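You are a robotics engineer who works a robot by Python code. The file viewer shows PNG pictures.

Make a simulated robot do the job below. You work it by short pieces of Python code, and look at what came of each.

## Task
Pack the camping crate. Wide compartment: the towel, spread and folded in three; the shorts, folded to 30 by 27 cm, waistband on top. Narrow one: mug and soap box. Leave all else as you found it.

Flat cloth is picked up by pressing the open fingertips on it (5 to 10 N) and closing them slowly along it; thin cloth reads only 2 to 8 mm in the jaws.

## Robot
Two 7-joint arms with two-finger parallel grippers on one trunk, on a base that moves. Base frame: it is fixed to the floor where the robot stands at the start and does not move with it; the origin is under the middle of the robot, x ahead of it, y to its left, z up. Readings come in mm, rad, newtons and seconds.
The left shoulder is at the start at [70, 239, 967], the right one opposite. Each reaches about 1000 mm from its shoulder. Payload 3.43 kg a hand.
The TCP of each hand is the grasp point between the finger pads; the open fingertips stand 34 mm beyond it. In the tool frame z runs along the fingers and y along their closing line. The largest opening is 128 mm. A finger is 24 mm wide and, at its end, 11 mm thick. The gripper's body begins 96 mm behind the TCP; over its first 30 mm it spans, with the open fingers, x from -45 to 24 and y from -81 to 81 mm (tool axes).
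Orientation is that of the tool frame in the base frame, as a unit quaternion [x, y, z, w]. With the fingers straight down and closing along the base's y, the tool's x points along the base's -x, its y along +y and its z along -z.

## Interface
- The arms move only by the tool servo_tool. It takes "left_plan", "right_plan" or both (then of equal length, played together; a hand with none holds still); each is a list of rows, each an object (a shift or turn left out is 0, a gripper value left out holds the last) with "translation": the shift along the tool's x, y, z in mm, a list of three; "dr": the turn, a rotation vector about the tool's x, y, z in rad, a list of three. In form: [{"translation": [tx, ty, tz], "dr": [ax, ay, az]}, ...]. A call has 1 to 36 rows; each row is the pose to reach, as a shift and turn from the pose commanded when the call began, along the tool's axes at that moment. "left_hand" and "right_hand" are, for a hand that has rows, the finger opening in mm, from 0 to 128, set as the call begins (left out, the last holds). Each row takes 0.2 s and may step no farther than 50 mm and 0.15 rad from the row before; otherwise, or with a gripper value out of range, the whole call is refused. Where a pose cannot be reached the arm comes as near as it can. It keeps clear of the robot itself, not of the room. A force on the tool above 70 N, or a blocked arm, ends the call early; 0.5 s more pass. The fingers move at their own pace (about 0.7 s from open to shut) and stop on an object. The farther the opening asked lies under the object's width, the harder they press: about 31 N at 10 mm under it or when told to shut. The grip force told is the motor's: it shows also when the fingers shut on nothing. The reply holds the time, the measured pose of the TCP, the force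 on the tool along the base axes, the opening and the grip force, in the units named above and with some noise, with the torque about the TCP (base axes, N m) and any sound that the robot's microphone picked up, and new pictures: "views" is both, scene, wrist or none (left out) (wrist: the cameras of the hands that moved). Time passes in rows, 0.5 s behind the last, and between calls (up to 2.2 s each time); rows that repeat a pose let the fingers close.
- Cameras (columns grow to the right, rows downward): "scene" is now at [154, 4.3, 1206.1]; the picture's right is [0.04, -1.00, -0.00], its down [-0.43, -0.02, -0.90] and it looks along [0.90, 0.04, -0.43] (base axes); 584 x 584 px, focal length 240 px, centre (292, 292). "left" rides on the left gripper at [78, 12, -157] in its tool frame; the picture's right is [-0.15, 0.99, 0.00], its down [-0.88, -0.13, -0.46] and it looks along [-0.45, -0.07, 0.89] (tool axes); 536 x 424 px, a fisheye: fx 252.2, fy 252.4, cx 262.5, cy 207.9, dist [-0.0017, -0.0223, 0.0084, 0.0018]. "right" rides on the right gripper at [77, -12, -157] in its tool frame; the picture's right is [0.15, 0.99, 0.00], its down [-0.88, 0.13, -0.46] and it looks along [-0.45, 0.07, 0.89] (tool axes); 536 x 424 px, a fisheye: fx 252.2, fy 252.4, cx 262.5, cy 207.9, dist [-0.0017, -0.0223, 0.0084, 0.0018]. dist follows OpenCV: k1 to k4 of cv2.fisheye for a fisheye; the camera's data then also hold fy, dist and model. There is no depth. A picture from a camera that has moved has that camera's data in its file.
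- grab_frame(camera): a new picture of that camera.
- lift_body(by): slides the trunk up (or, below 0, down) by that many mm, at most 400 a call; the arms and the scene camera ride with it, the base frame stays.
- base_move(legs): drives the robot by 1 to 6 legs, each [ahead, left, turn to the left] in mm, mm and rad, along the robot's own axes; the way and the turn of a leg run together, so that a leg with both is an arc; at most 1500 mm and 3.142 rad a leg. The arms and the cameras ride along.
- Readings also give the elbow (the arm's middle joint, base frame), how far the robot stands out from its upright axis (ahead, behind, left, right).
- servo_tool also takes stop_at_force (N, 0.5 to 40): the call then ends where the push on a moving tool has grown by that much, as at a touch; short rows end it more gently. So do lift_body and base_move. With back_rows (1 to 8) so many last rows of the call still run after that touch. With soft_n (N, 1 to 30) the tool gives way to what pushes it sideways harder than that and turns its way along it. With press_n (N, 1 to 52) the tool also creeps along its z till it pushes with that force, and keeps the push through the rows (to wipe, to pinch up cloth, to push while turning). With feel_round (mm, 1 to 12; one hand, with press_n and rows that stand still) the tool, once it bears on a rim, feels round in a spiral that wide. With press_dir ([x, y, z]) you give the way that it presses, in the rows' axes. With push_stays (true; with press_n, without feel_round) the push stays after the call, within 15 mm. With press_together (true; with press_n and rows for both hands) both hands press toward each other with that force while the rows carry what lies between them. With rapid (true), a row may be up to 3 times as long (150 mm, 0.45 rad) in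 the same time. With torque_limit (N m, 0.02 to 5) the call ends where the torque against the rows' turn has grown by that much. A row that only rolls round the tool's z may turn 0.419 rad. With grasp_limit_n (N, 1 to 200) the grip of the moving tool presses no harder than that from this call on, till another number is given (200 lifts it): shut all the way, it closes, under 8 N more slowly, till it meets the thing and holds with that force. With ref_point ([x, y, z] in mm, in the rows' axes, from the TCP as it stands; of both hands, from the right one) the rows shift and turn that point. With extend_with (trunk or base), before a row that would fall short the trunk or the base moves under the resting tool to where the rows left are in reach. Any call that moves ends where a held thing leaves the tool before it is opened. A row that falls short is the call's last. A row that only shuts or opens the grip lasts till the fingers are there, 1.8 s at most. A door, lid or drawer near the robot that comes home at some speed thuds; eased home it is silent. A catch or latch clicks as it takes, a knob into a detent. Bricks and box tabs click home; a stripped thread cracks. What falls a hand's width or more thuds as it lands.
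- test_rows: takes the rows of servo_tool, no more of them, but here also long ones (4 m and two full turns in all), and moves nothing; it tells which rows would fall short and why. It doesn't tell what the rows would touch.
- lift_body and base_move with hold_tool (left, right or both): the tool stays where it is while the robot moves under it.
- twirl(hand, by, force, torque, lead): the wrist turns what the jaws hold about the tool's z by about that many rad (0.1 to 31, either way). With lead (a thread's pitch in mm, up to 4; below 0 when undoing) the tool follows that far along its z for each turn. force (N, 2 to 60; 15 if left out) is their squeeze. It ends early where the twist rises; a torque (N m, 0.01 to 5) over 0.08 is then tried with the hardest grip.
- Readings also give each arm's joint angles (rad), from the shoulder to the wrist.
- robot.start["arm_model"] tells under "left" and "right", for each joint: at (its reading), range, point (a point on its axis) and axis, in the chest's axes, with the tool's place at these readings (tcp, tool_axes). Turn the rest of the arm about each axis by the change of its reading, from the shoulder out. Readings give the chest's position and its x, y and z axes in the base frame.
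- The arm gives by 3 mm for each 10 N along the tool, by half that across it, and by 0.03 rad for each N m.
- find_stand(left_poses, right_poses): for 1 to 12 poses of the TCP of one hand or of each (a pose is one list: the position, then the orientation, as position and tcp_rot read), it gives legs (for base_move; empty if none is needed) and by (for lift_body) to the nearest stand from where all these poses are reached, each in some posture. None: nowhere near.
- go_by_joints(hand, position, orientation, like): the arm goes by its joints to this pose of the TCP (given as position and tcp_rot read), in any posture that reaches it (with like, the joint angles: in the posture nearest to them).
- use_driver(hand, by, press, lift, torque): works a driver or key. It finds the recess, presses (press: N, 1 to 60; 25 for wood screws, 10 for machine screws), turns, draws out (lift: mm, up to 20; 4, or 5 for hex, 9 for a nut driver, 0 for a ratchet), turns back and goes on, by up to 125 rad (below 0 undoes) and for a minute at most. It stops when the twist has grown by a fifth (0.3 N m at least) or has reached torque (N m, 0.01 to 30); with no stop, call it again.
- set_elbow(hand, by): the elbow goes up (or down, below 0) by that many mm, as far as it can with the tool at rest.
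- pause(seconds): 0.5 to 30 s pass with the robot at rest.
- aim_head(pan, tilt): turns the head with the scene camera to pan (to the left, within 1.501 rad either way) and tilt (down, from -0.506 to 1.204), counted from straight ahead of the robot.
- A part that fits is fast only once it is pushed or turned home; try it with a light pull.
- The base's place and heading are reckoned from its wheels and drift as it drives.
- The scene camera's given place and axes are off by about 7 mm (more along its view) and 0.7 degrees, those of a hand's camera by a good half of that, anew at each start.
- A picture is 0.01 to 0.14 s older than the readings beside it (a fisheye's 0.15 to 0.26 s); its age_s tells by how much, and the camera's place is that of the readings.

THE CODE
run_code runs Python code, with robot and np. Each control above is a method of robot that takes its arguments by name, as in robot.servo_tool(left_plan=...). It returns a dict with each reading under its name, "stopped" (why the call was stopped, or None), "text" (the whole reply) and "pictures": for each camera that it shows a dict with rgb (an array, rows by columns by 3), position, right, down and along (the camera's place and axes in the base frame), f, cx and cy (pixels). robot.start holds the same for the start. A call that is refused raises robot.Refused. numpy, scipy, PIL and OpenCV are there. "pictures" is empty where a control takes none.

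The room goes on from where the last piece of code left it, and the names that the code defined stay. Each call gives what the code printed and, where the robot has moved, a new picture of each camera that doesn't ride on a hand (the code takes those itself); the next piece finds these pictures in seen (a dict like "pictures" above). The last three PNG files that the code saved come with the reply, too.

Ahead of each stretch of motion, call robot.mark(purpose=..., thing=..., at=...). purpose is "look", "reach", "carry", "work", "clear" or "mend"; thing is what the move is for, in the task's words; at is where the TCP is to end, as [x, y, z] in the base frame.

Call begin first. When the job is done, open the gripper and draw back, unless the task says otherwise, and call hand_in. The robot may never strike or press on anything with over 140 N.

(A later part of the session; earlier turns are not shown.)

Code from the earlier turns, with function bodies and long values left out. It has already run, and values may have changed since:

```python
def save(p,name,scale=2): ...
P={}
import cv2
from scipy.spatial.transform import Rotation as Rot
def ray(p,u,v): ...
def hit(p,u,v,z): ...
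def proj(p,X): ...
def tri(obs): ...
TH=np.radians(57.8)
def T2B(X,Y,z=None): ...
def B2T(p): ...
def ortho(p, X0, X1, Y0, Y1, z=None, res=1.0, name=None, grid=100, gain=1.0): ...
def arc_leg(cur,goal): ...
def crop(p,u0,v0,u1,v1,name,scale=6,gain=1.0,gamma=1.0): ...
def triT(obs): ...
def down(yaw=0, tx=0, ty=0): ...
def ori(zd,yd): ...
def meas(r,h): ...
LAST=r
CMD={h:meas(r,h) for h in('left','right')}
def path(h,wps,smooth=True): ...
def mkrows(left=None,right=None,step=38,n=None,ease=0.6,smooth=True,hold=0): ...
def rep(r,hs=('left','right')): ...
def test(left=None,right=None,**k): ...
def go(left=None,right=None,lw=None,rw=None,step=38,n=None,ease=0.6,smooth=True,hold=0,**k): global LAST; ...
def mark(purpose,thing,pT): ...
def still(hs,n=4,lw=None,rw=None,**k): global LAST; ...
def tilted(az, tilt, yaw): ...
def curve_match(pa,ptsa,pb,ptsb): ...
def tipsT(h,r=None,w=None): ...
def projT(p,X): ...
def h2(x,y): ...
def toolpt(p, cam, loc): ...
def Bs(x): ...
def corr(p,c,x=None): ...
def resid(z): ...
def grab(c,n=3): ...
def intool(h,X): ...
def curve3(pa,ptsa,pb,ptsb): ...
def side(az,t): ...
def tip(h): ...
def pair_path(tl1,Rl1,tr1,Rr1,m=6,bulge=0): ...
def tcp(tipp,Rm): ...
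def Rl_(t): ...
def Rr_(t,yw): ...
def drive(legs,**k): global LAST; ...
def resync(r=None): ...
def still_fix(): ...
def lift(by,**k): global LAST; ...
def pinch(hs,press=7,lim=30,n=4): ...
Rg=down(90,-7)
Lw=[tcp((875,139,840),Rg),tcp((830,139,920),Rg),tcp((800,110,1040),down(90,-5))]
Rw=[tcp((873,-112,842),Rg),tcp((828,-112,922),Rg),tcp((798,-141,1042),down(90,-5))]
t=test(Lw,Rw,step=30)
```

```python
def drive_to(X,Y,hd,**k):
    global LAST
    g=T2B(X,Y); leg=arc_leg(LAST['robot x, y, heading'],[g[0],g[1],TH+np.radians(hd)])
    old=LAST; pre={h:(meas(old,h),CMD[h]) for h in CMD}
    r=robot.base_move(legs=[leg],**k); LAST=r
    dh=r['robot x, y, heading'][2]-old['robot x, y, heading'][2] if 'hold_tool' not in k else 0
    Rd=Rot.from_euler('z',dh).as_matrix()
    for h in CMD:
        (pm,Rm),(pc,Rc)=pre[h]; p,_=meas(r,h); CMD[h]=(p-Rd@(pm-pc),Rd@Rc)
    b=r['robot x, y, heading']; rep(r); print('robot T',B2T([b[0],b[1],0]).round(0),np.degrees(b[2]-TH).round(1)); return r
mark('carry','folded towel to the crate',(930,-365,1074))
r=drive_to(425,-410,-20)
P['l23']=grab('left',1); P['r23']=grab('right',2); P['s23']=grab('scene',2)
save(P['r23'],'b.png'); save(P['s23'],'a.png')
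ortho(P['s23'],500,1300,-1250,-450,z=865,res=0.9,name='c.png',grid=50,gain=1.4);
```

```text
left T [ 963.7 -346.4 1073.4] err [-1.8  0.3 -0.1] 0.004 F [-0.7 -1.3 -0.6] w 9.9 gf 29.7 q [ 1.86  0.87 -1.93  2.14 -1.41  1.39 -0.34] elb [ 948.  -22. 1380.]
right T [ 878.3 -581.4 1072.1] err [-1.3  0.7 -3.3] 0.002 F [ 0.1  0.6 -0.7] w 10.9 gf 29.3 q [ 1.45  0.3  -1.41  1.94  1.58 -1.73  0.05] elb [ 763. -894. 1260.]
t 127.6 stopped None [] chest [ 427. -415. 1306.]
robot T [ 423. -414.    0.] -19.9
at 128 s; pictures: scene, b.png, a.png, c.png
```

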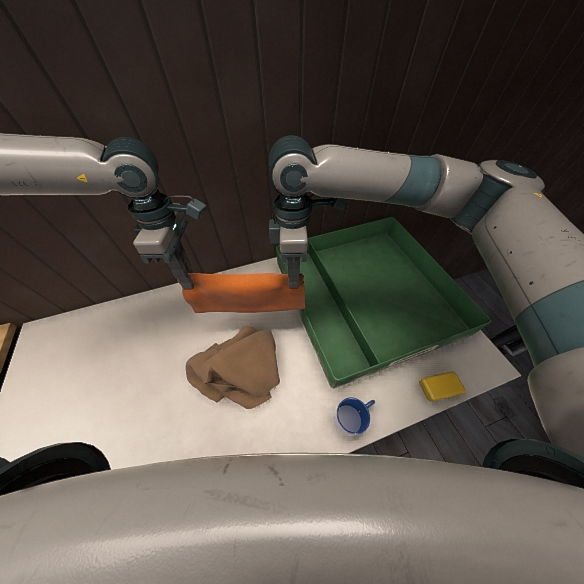

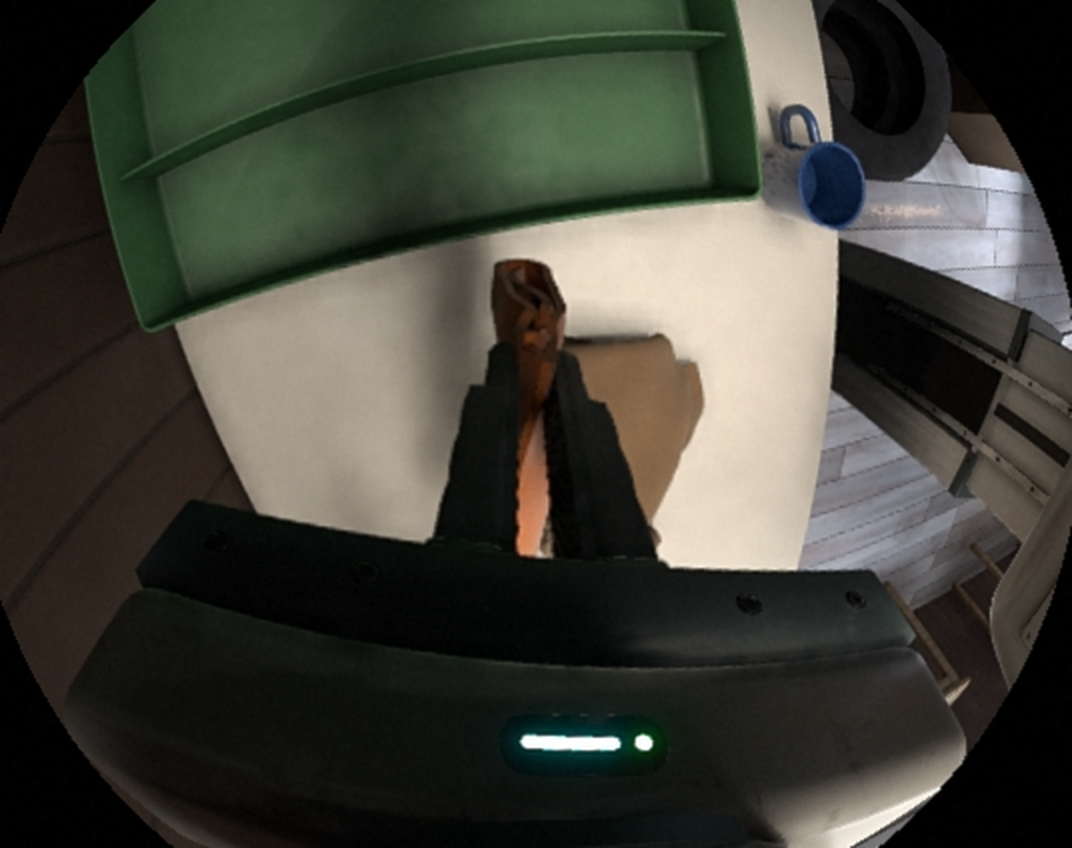

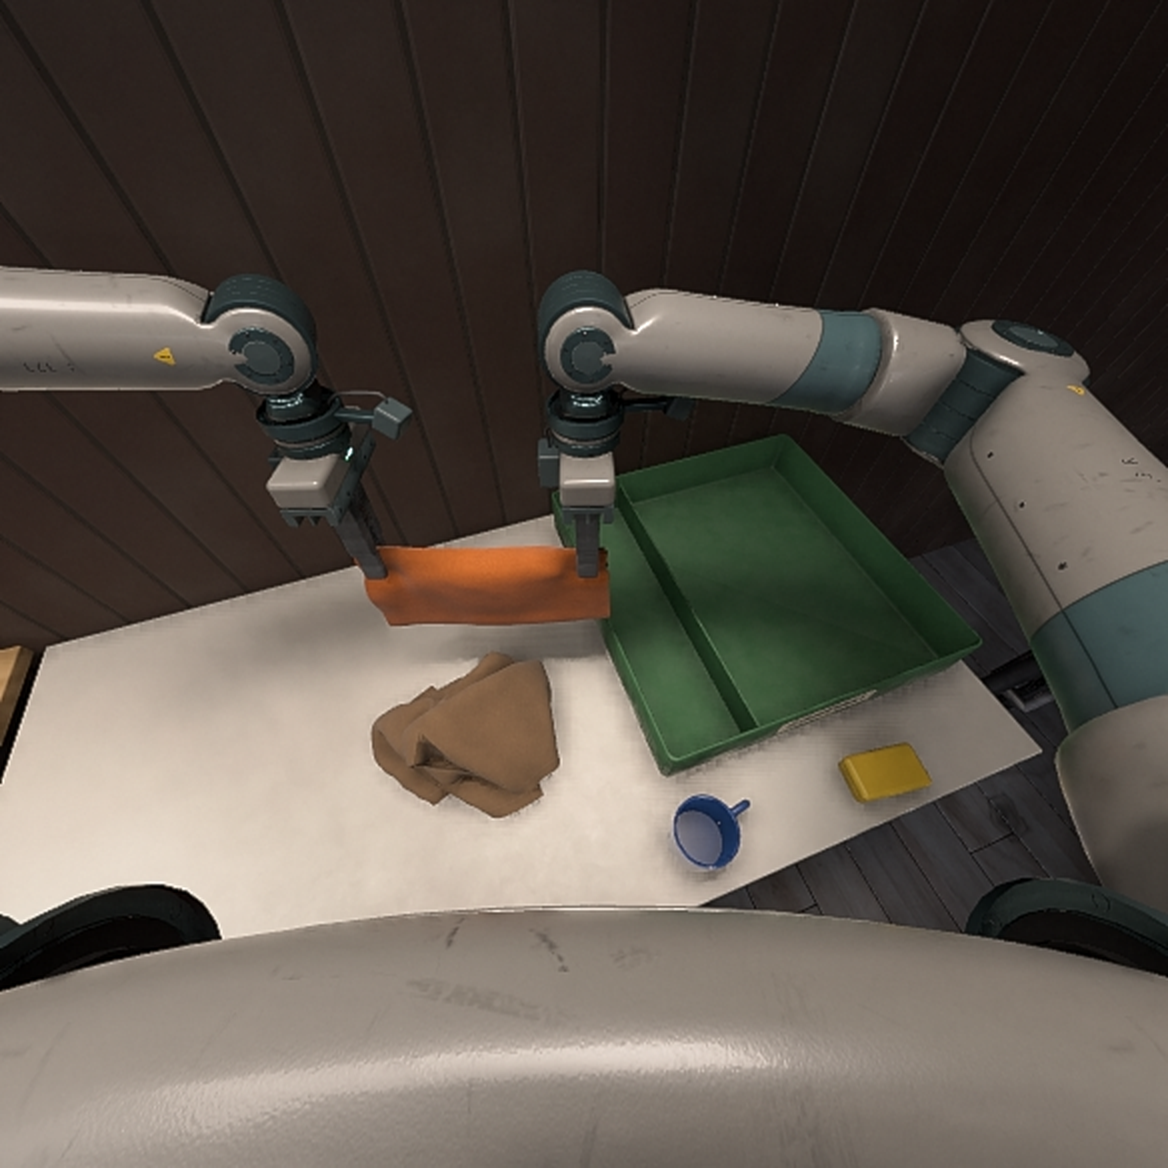

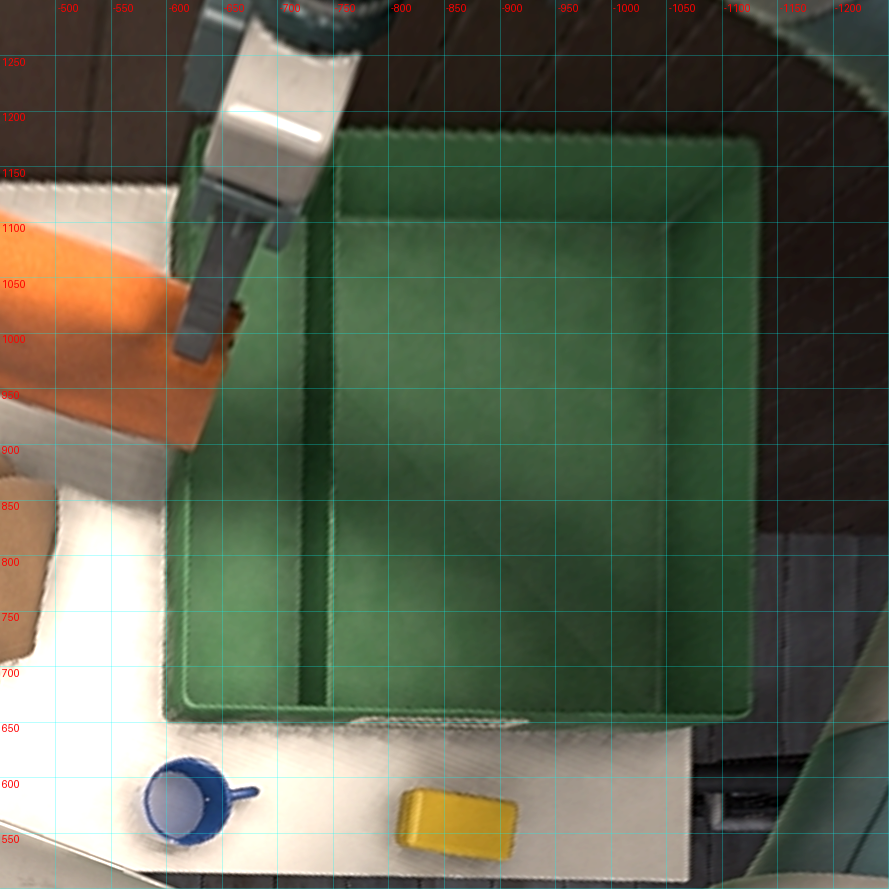

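```python
Rg=down(89,-5)
L1,R1=pair_path((725,-815,1020),Rg,(721,-1066,1022),Rg,m=3)
seq=[(703,945),(702,900),(728,866),(770,824),(806,799)]
L2=[tcp((X+2,-815,z),down(89,-5-2*i)) for i,(X,z) in enumerate(seq)]; R2=[tcp((X-2,-1066,z+2),down(89,-5-2*i)) for i,(X,z) in enumerate(seq)]
t=test(L1+L2,R1+R2,step=32)
```

```text
31 rows: every row is in reach
at 128 s; pictures: scene
```

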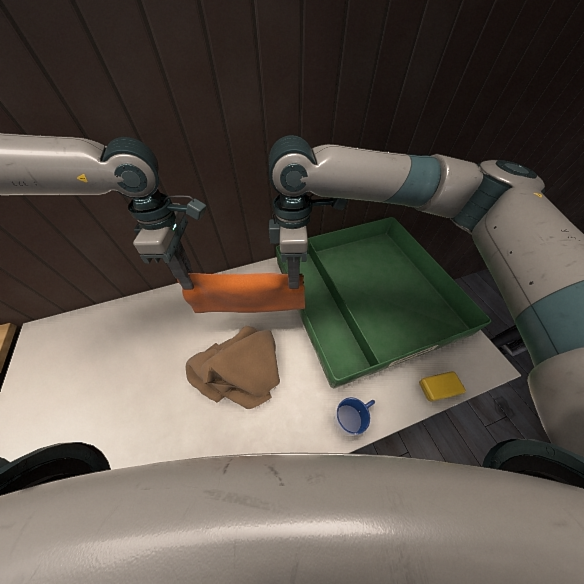

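```python
mark('carry','folded towel into the wide compartment',L2[-1][0])
r=go(L1+L2[:1],R1+R2[:1],step=34)
P['l24']=grab('left',1); P['r24']=grab('right',1); P['s24']=grab('scene',1)
save(P['l24'],'a.png'); save(P['r24'],'b.png'); crop(P['s24'],280,180,584,440,'c.png',4,gain=1.4,gamma=0.8)
```

```text
left T [ 705.5 -815.1  976.4] err [-2.5 -0.1 -2.5] 0.005 F [-0.4 -0.7  0. ] w 9.7 gf 29.7 q [ 1.62 -0.38 -1.88  1.42 -1.4   1.21  0.52] elb [ 866. -522. 1316.]
right T [  701.9 -1064.5   978.7] err [-2.1  1.5 -2.2] 0.006 F [ 0.4  0.7 -0.3] w 10.9 gf 29.5 q [ 1.21  1.32 -1.38  1.86  1.45 -1.53 -1.37] elb [  386. -1088.  1264.]
t 133.9 stopped None ["left joints allow a turn about the tool's z of: [3.491, -2.443]", "right joints allow a turn about the tool's z of: [4.363, -1.571]"] chest [ 424. -418. 1306.]
at 134 s; pictures: scene, a.png, b.png, c.png
```

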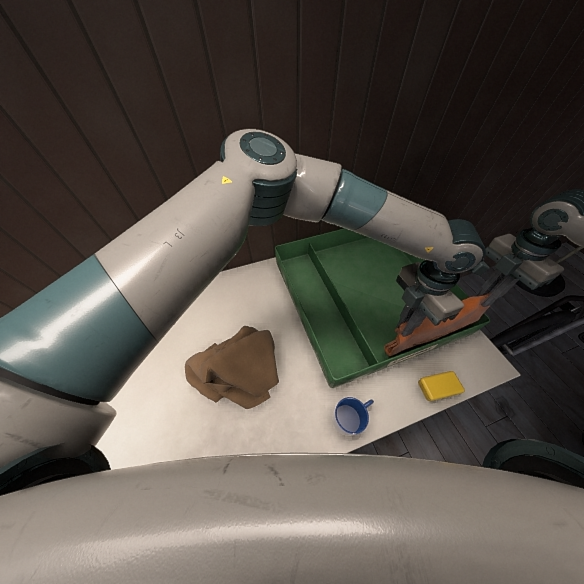

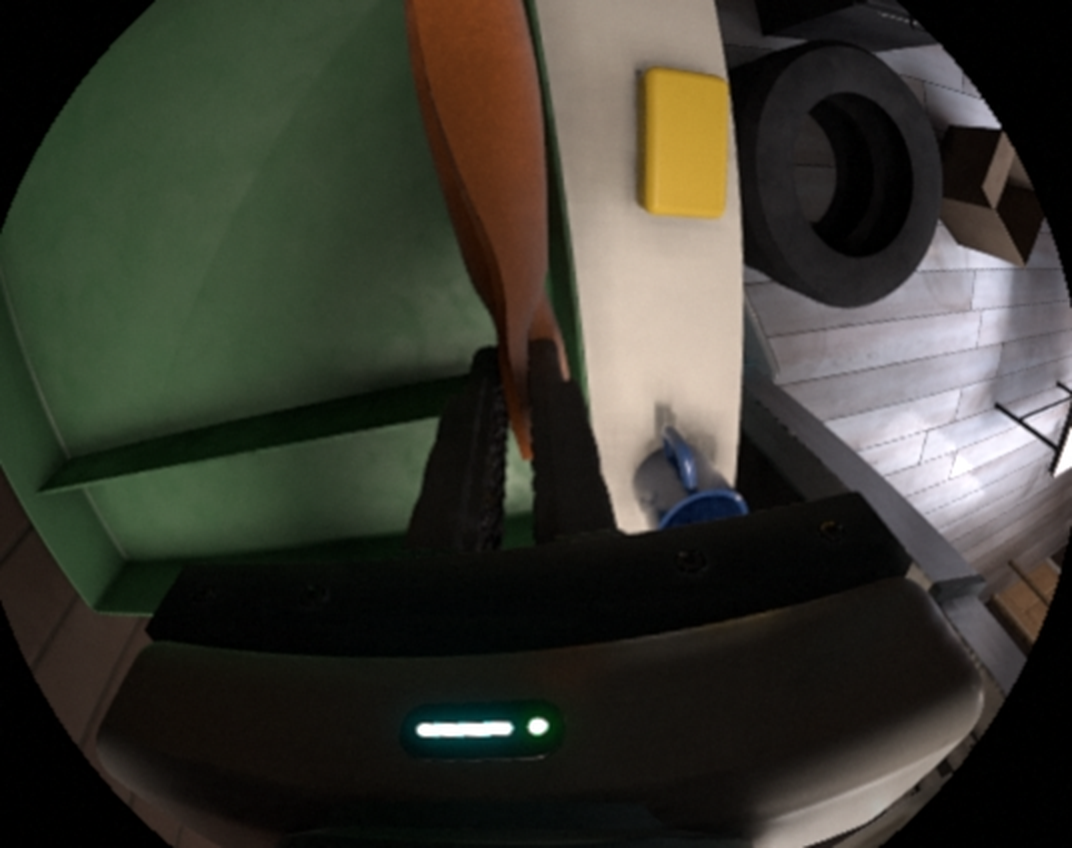

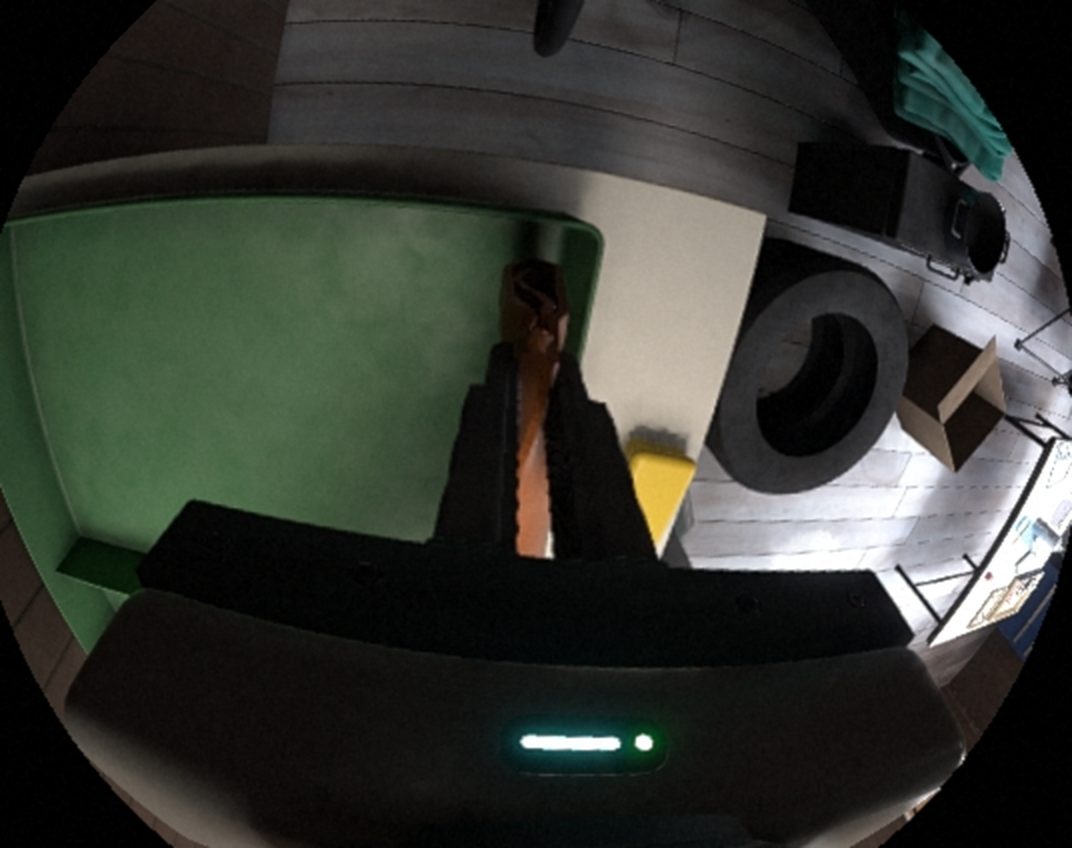

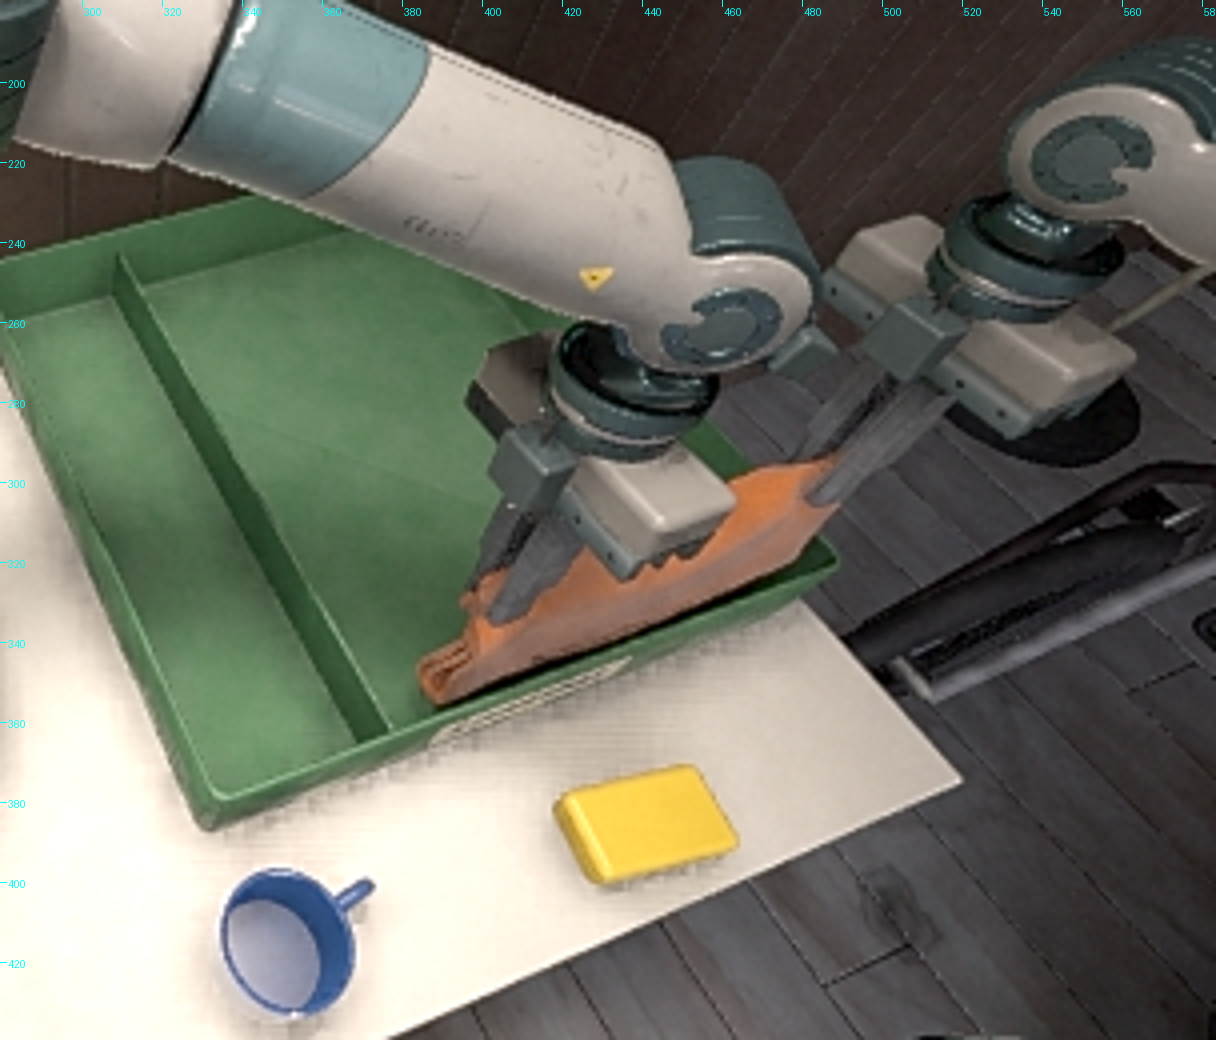

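```python
r=go(L2[1:],R2[1:],step=22)
P['l25']=grab('left',1); P['r25']=grab('right',1); P['s25']=grab('scene',1)
crop(P['l25'],100,0,480,300,'a.png',3,gain=1.5,gamma=0.8); crop(P['r25'],150,60,480,300,'b.png',3,gain=1.5,gamma=0.8); crop(P['s25'],280,180,584,440,'c.png',4,gain=1.4,gamma=0.8)
```

```text
left T [ 813.5 -814.1  830.4] err [-2.1  0.9 -1.7] 0.008 F [-0.7 -1.6  0.2] w 9.7 gf 29.4 q [ 1.31 -0.33 -1.96  0.96 -1.37  1.17  0.02] elb [ 868. -498. 1192.]
right T [  809.7 -1064.5   832.7] err [-2.   1.5 -1.4] 0.004 F [-0.5  0.5 -0.8] w 10.9 gf 29.3 q [ 1.14  0.91 -1.52  1.3   1.4  -1.44 -1.49] elb [  542. -1051.  1187.]
t 136.8 stopped None ["left joints allow a turn about the tool's z of: [2.967, -2.967]", "right joints allow a turn about the tool's z of: [4.538, -1.396]"] chest [ 425. -417. 1306.]
at 137 s; pictures: scene, a.png, b.png, c.png
```

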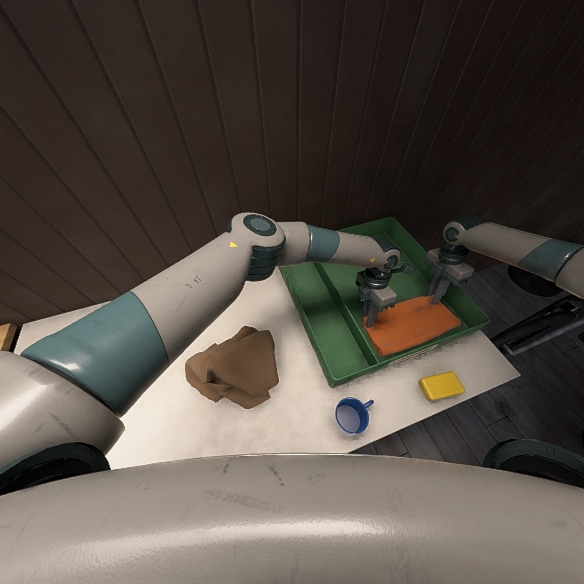

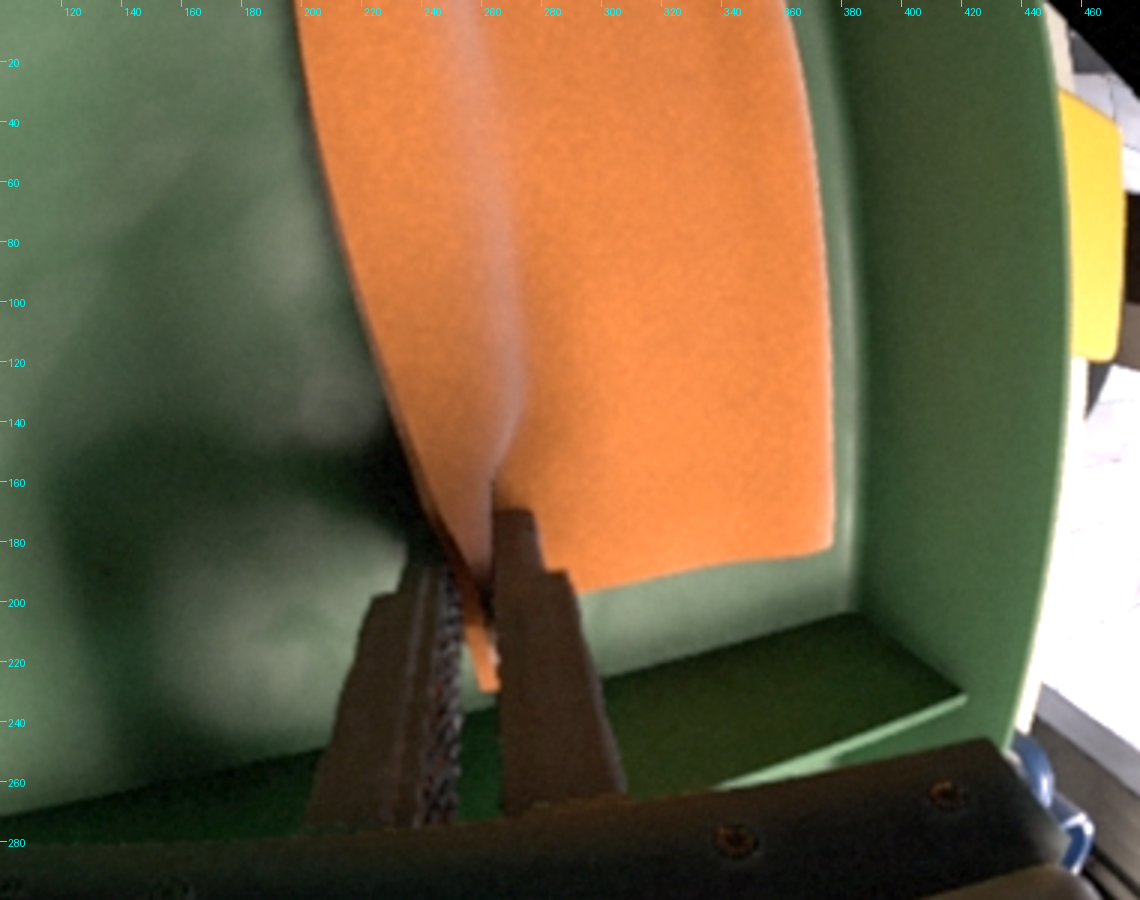

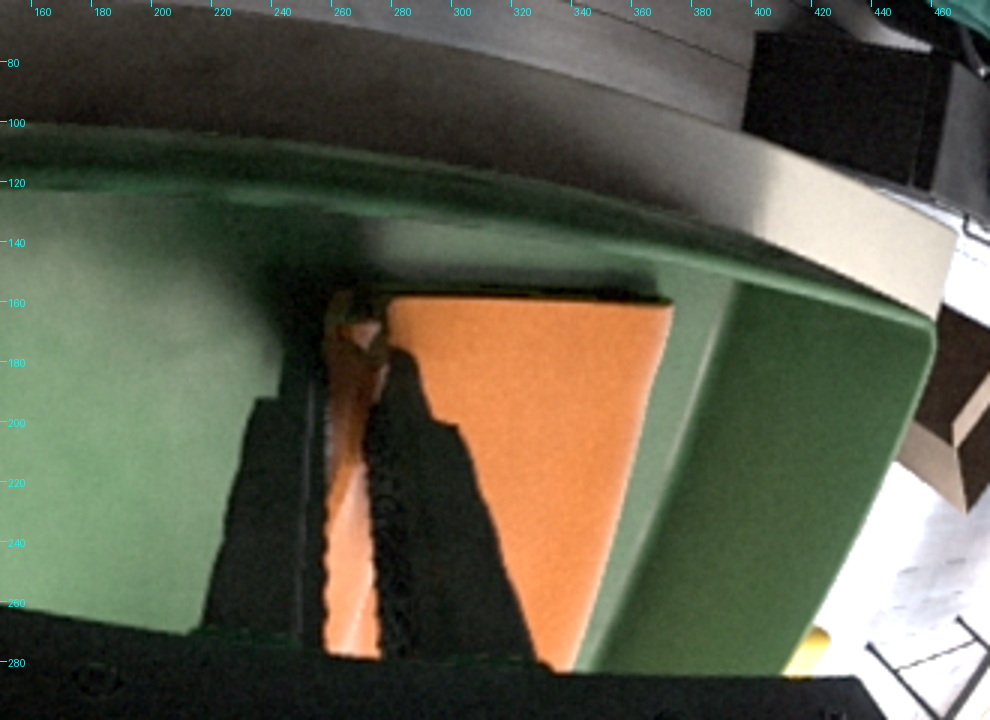

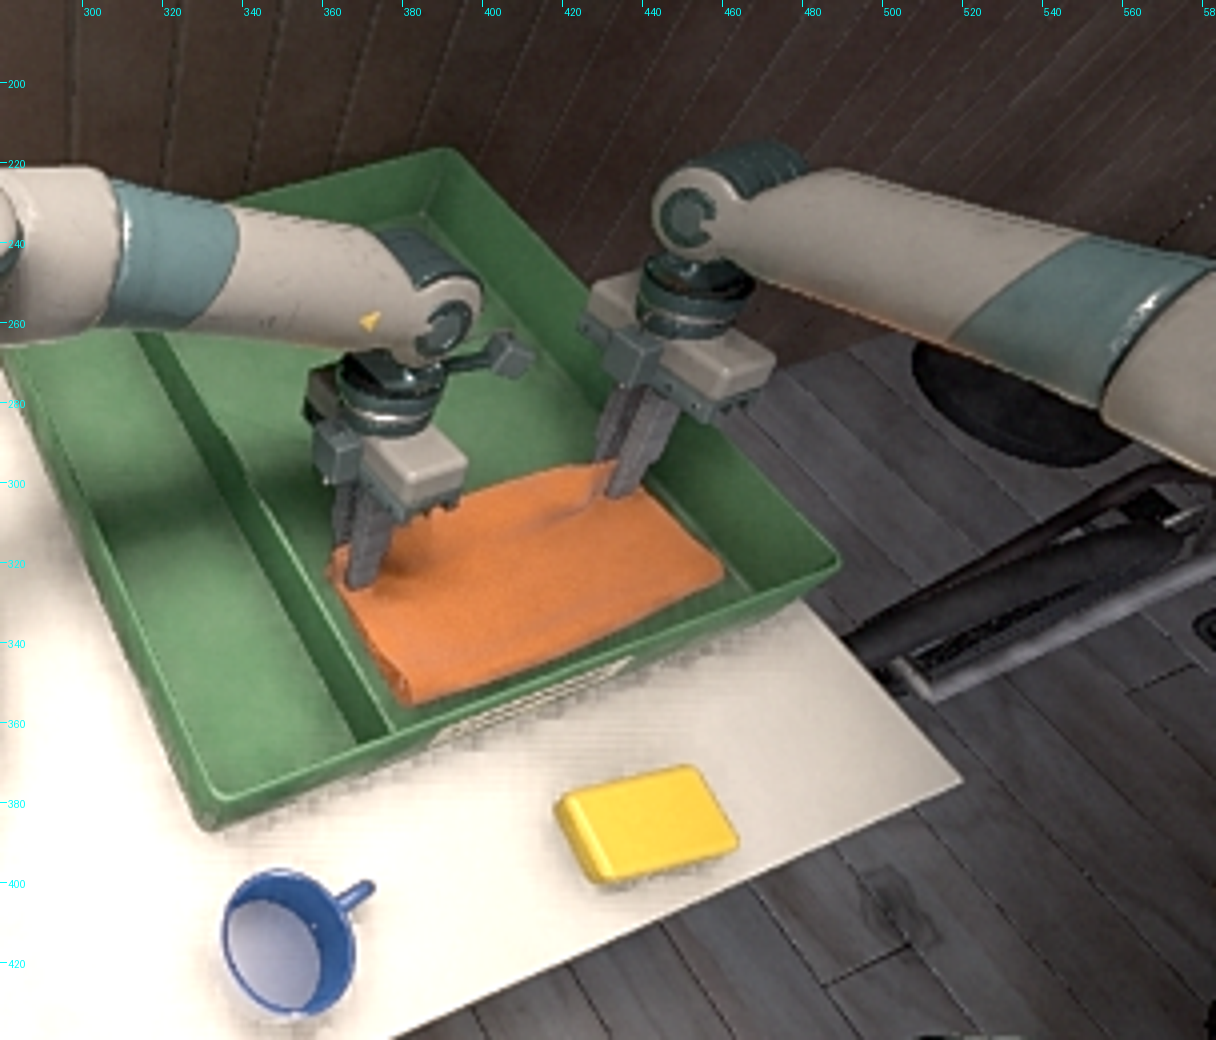

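```python
seq=[(816,803,-13),(836,815,-11),(850,870,-4),(850,990,0)]
Lw=[tcp((X+2,-815,z+2),down(89,t)) for X,z,t in seq]; Rw=[tcp((X-2,-1066,z+2),down(89,t)) for X,z,t in seq]
t=test(Lw,Rw,step=28)
mark('clear','folded towel',Lw[-1][0])
r=go(Lw,Rw,step=28,lw=40,rw=40,grasp_limit_n=200)
P['l26']=grab('left',2); P['r26']=grab('right',2); P['s26']=grab('scene',2)
ortho(P['l26'],620,950,-1160,-720,z=797,res=0.5,name='a.png',grid=25,gain=1.3);
crop(P['r26'],150,60,480,300,'b.png',3,gain=1.5,gamma=0.8); crop(P['s26'],340,260,500,380,'c.png',7,gain=1.4,gamma=0.8)
```

```text
10 rows: every row is in reach
left T [ 849.2 -814.3 1024. ] err [-2.8  0.7 -2. ] 0.004 F [ 0.2 -0.3 -0.2] w 39.7 gf 0.0 q [ 1.69 -0.27 -1.87  1.25 -1.36  1.3   0.24] elb [ 897. -487. 1348.]
right T [  846.4 -1064.4  1024.2] err [-1.6  1.6 -1.8] 0.004 F [ 0.3 -0.1 -0.4] w 39.9 gf 0.2 q [ 1.36  1.05 -1.38  1.56  1.46 -1.58 -1.4 ] elb [  504. -1077.  1265.]
t 140.1 stopped None ["left joints allow a turn about the tool's z of: [3.142, -2.793]", "right joints allow a turn about the tool's z of: [4.363, -1.571]"] chest [ 425. -418. 1309.]
at 140 s; pictures: scene, a.png, b.png, c.png
```

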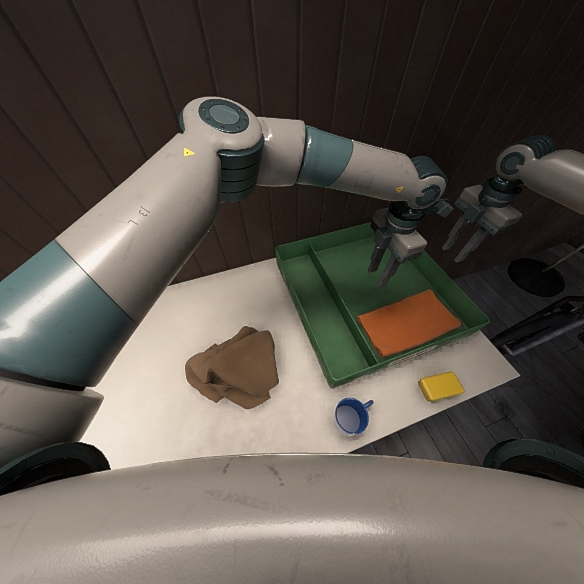

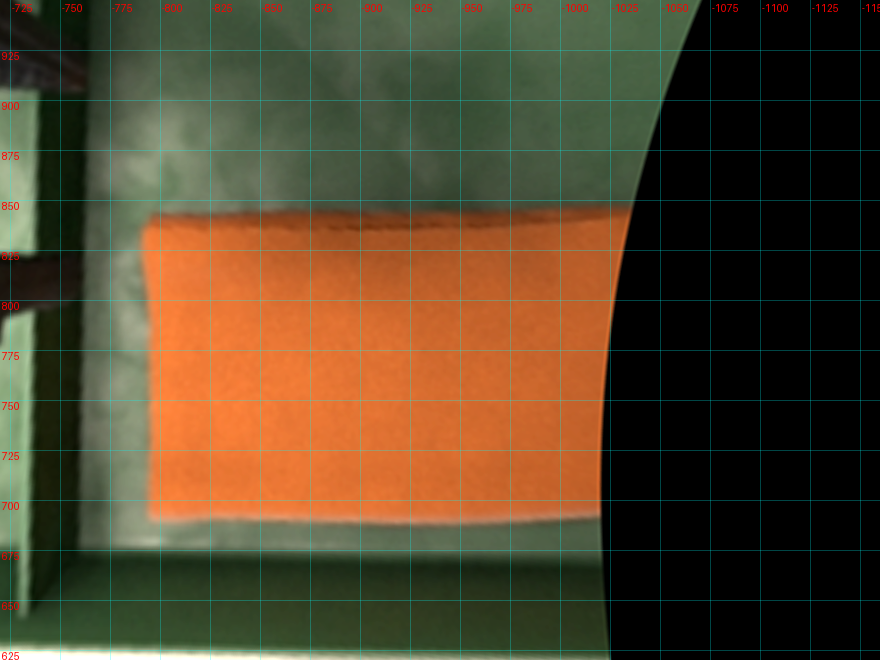

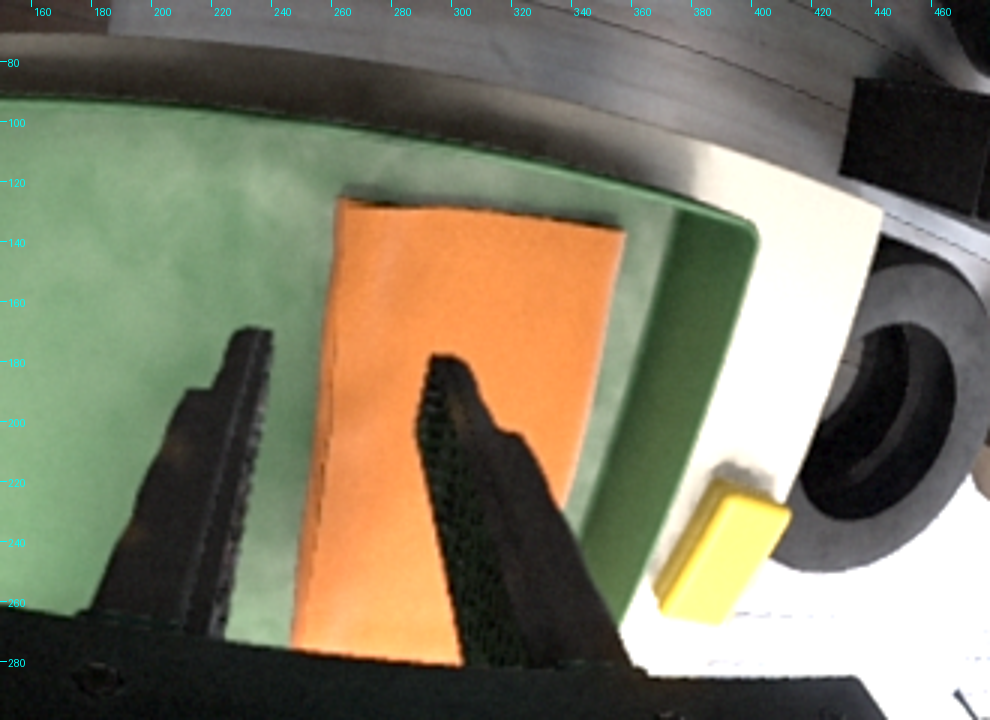

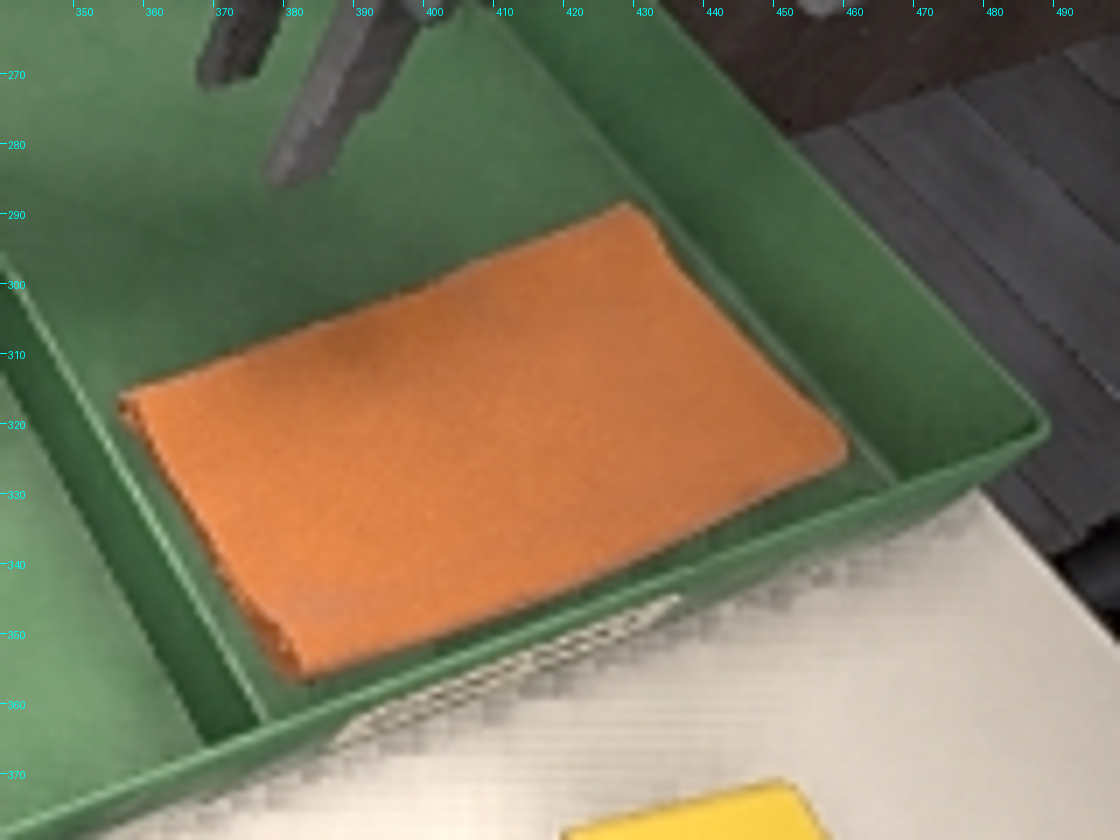

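```python
P['s26']=grab('scene',8)
crop(P['s26'],175,315,295,420,'a.png',9,gain=1.9,gamma=0.9)
crop(R2,195,80,340,205,'b.png',8,gain=2.0,gamma=0.9)
crop(L2,45,135,145,240,'c.png',9,gain=2.0,gamma=0.9)
```

```text
Traceback (most recent call last):
  File "code66", line 4, in <module>
    crop(R2,195,80,340,205,'b.png',8,gain=2.0,gamma=0.9)
    ~~~~^^^^^^^^^^^^^^^^^^^^^^^^^^^^^^^^^^^^^^^^^^^^^^^^
  File "code7", line 9, in crop
    a=np.asarray(p['rgb'])[v0:v1,u0:u1].astype(float)
                 ~^^^^^^^
TypeError: list indices must be integers or slices, not str
at 140 s; pictures: a.png
```

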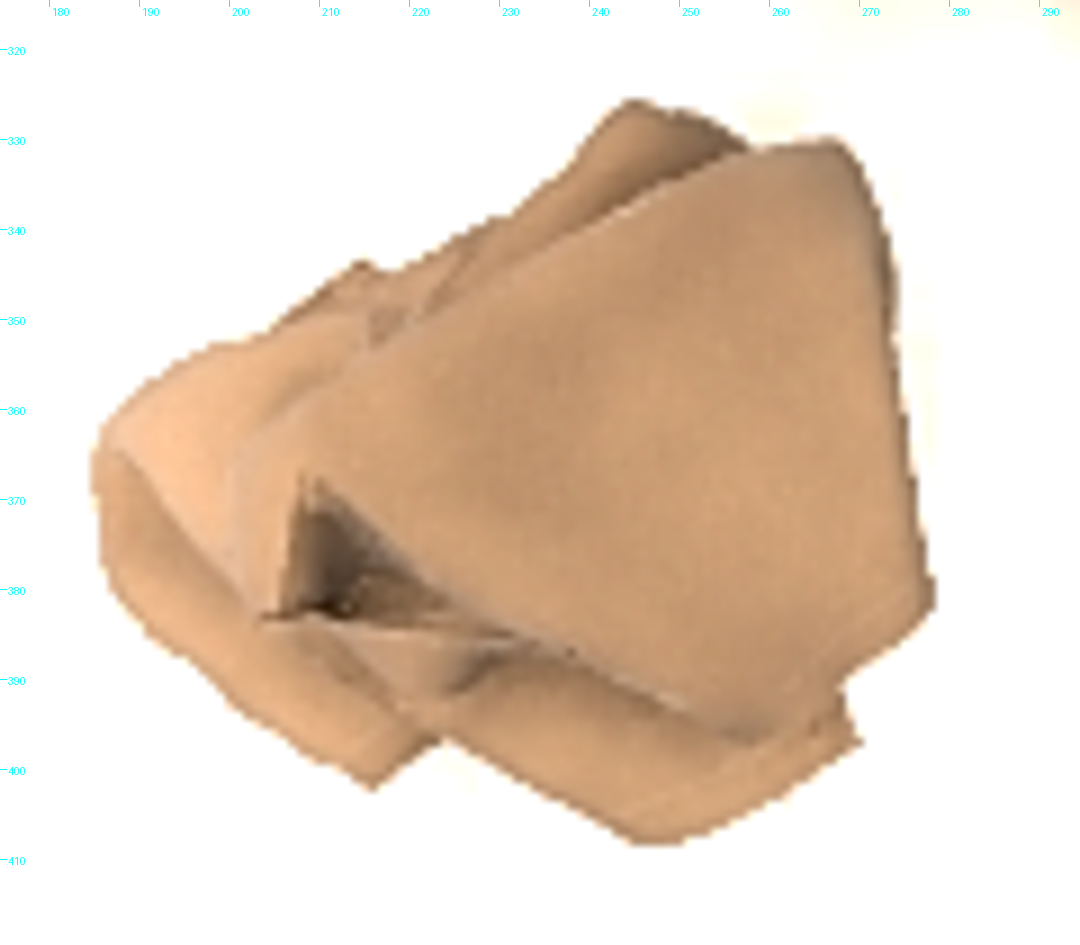

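```python
crop(P['l10'],150,10,245,105,'a.png',9,gain=2.0,gamma=0.9)
crop(P['s1'],355,235,475,310,'b.png',9,gain=1.7,gamma=0.9)
crop(P['r10'],390,150,490,270,'c.png',8,gain=1.7,gamma=0.9)
```

```text
at 140 s; pictures: a.png, b.png, c.png
```

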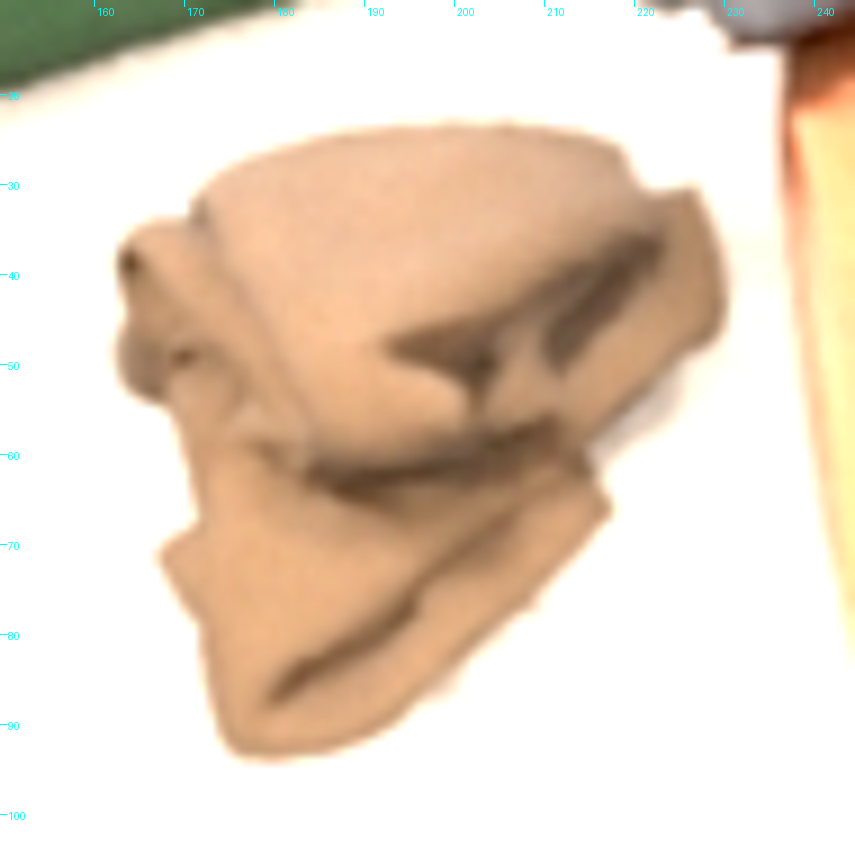

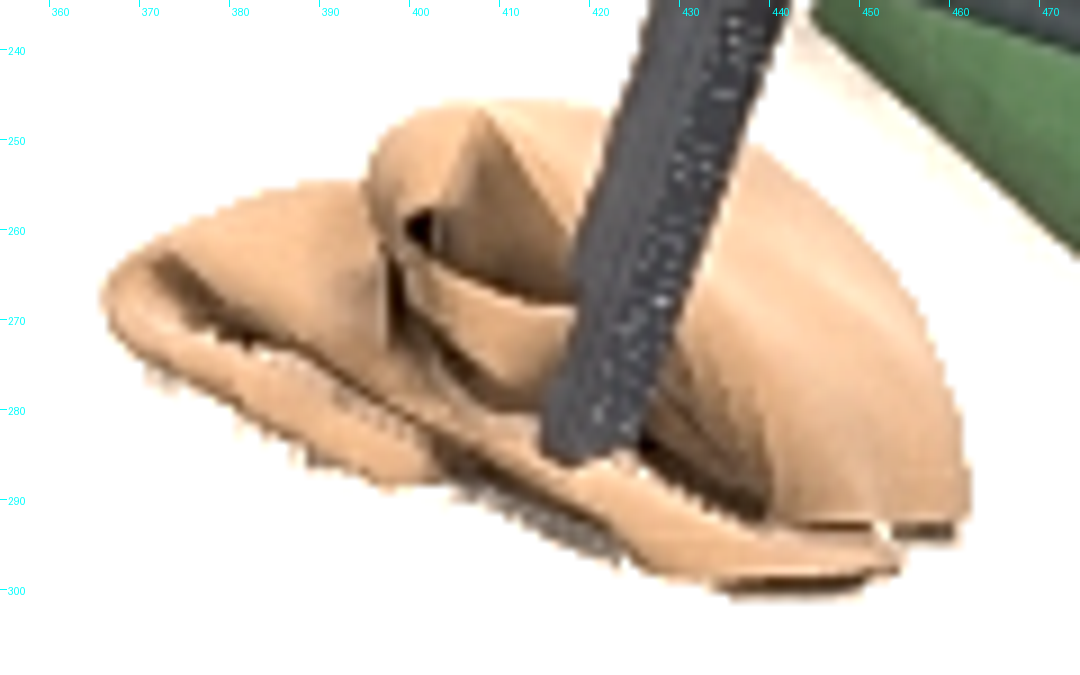

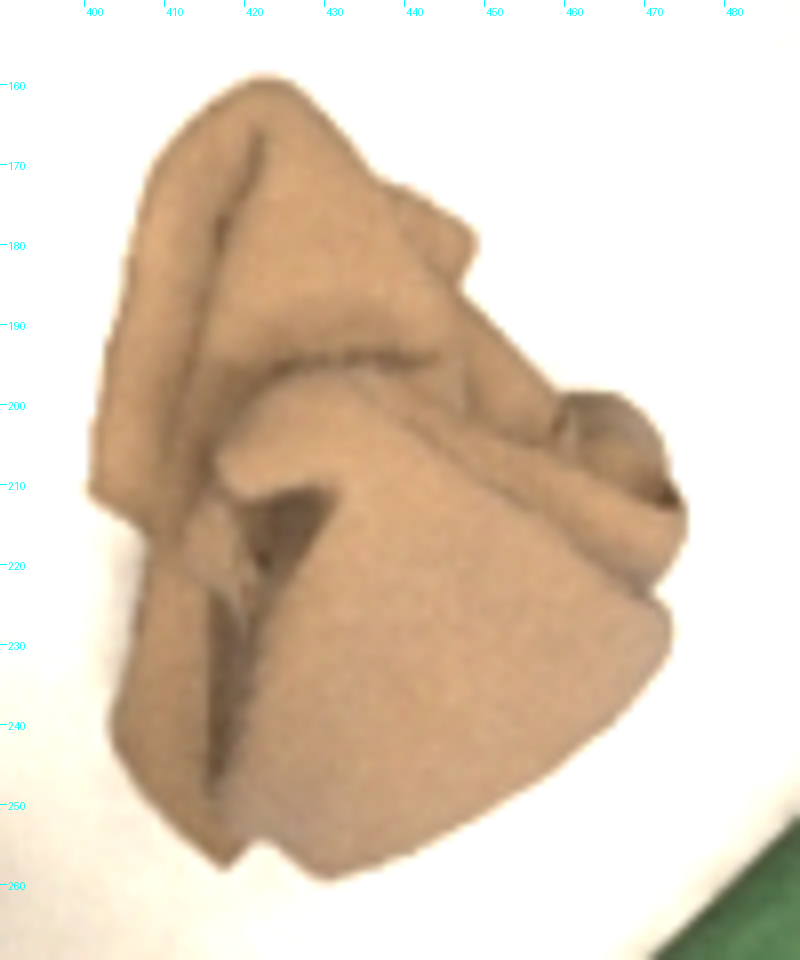

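```python
def enh(p,u0,v0,u1,v1,name,scale=8,amt=2.0,sig=3,lo=None,hi=None):
    a=np.asarray(p['rgb'])[v0:v1,u0:u1].astype(np.float32)
    m=(a[...,0]-a[...,2])/(a[...,0]+1)>0.27
    g=a.mean(2); 
    if m.sum()<20: m[:]=True
    lo_,hi_=np.percentile(g[m],2) if lo is None else lo,np.percentile(g[m],99) if hi is None else hi
    gg=np.minimum(g,hi_*1.1); gg=gg+amt*(gg-cv2.GaussianBlur(gg,(0,0),sig))
    o=np.clip((gg-lo_*0.7)/(hi_*1.15-lo_*0.7),0,1)*255
    q={'rgb':np.zeros_like(np.asarray(p['rgb']))}; q['rgb'][v0:v1,u0:u1]=o[...,None].astype(np.uint8)
    crop(q,u0,v0,u1,v1,name,scale)
enh(P['r2'],195,80,340,205,'a.png',8,amt=1.5)
enh(P['s26'],175,315,295,420,'b.png',9,amt=1.5)
enh(P['r23'],270,150,365,280,'c.png',8,amt=1.5)
```

```text
at 140 s; pictures: a.png, b.png, c.png
```

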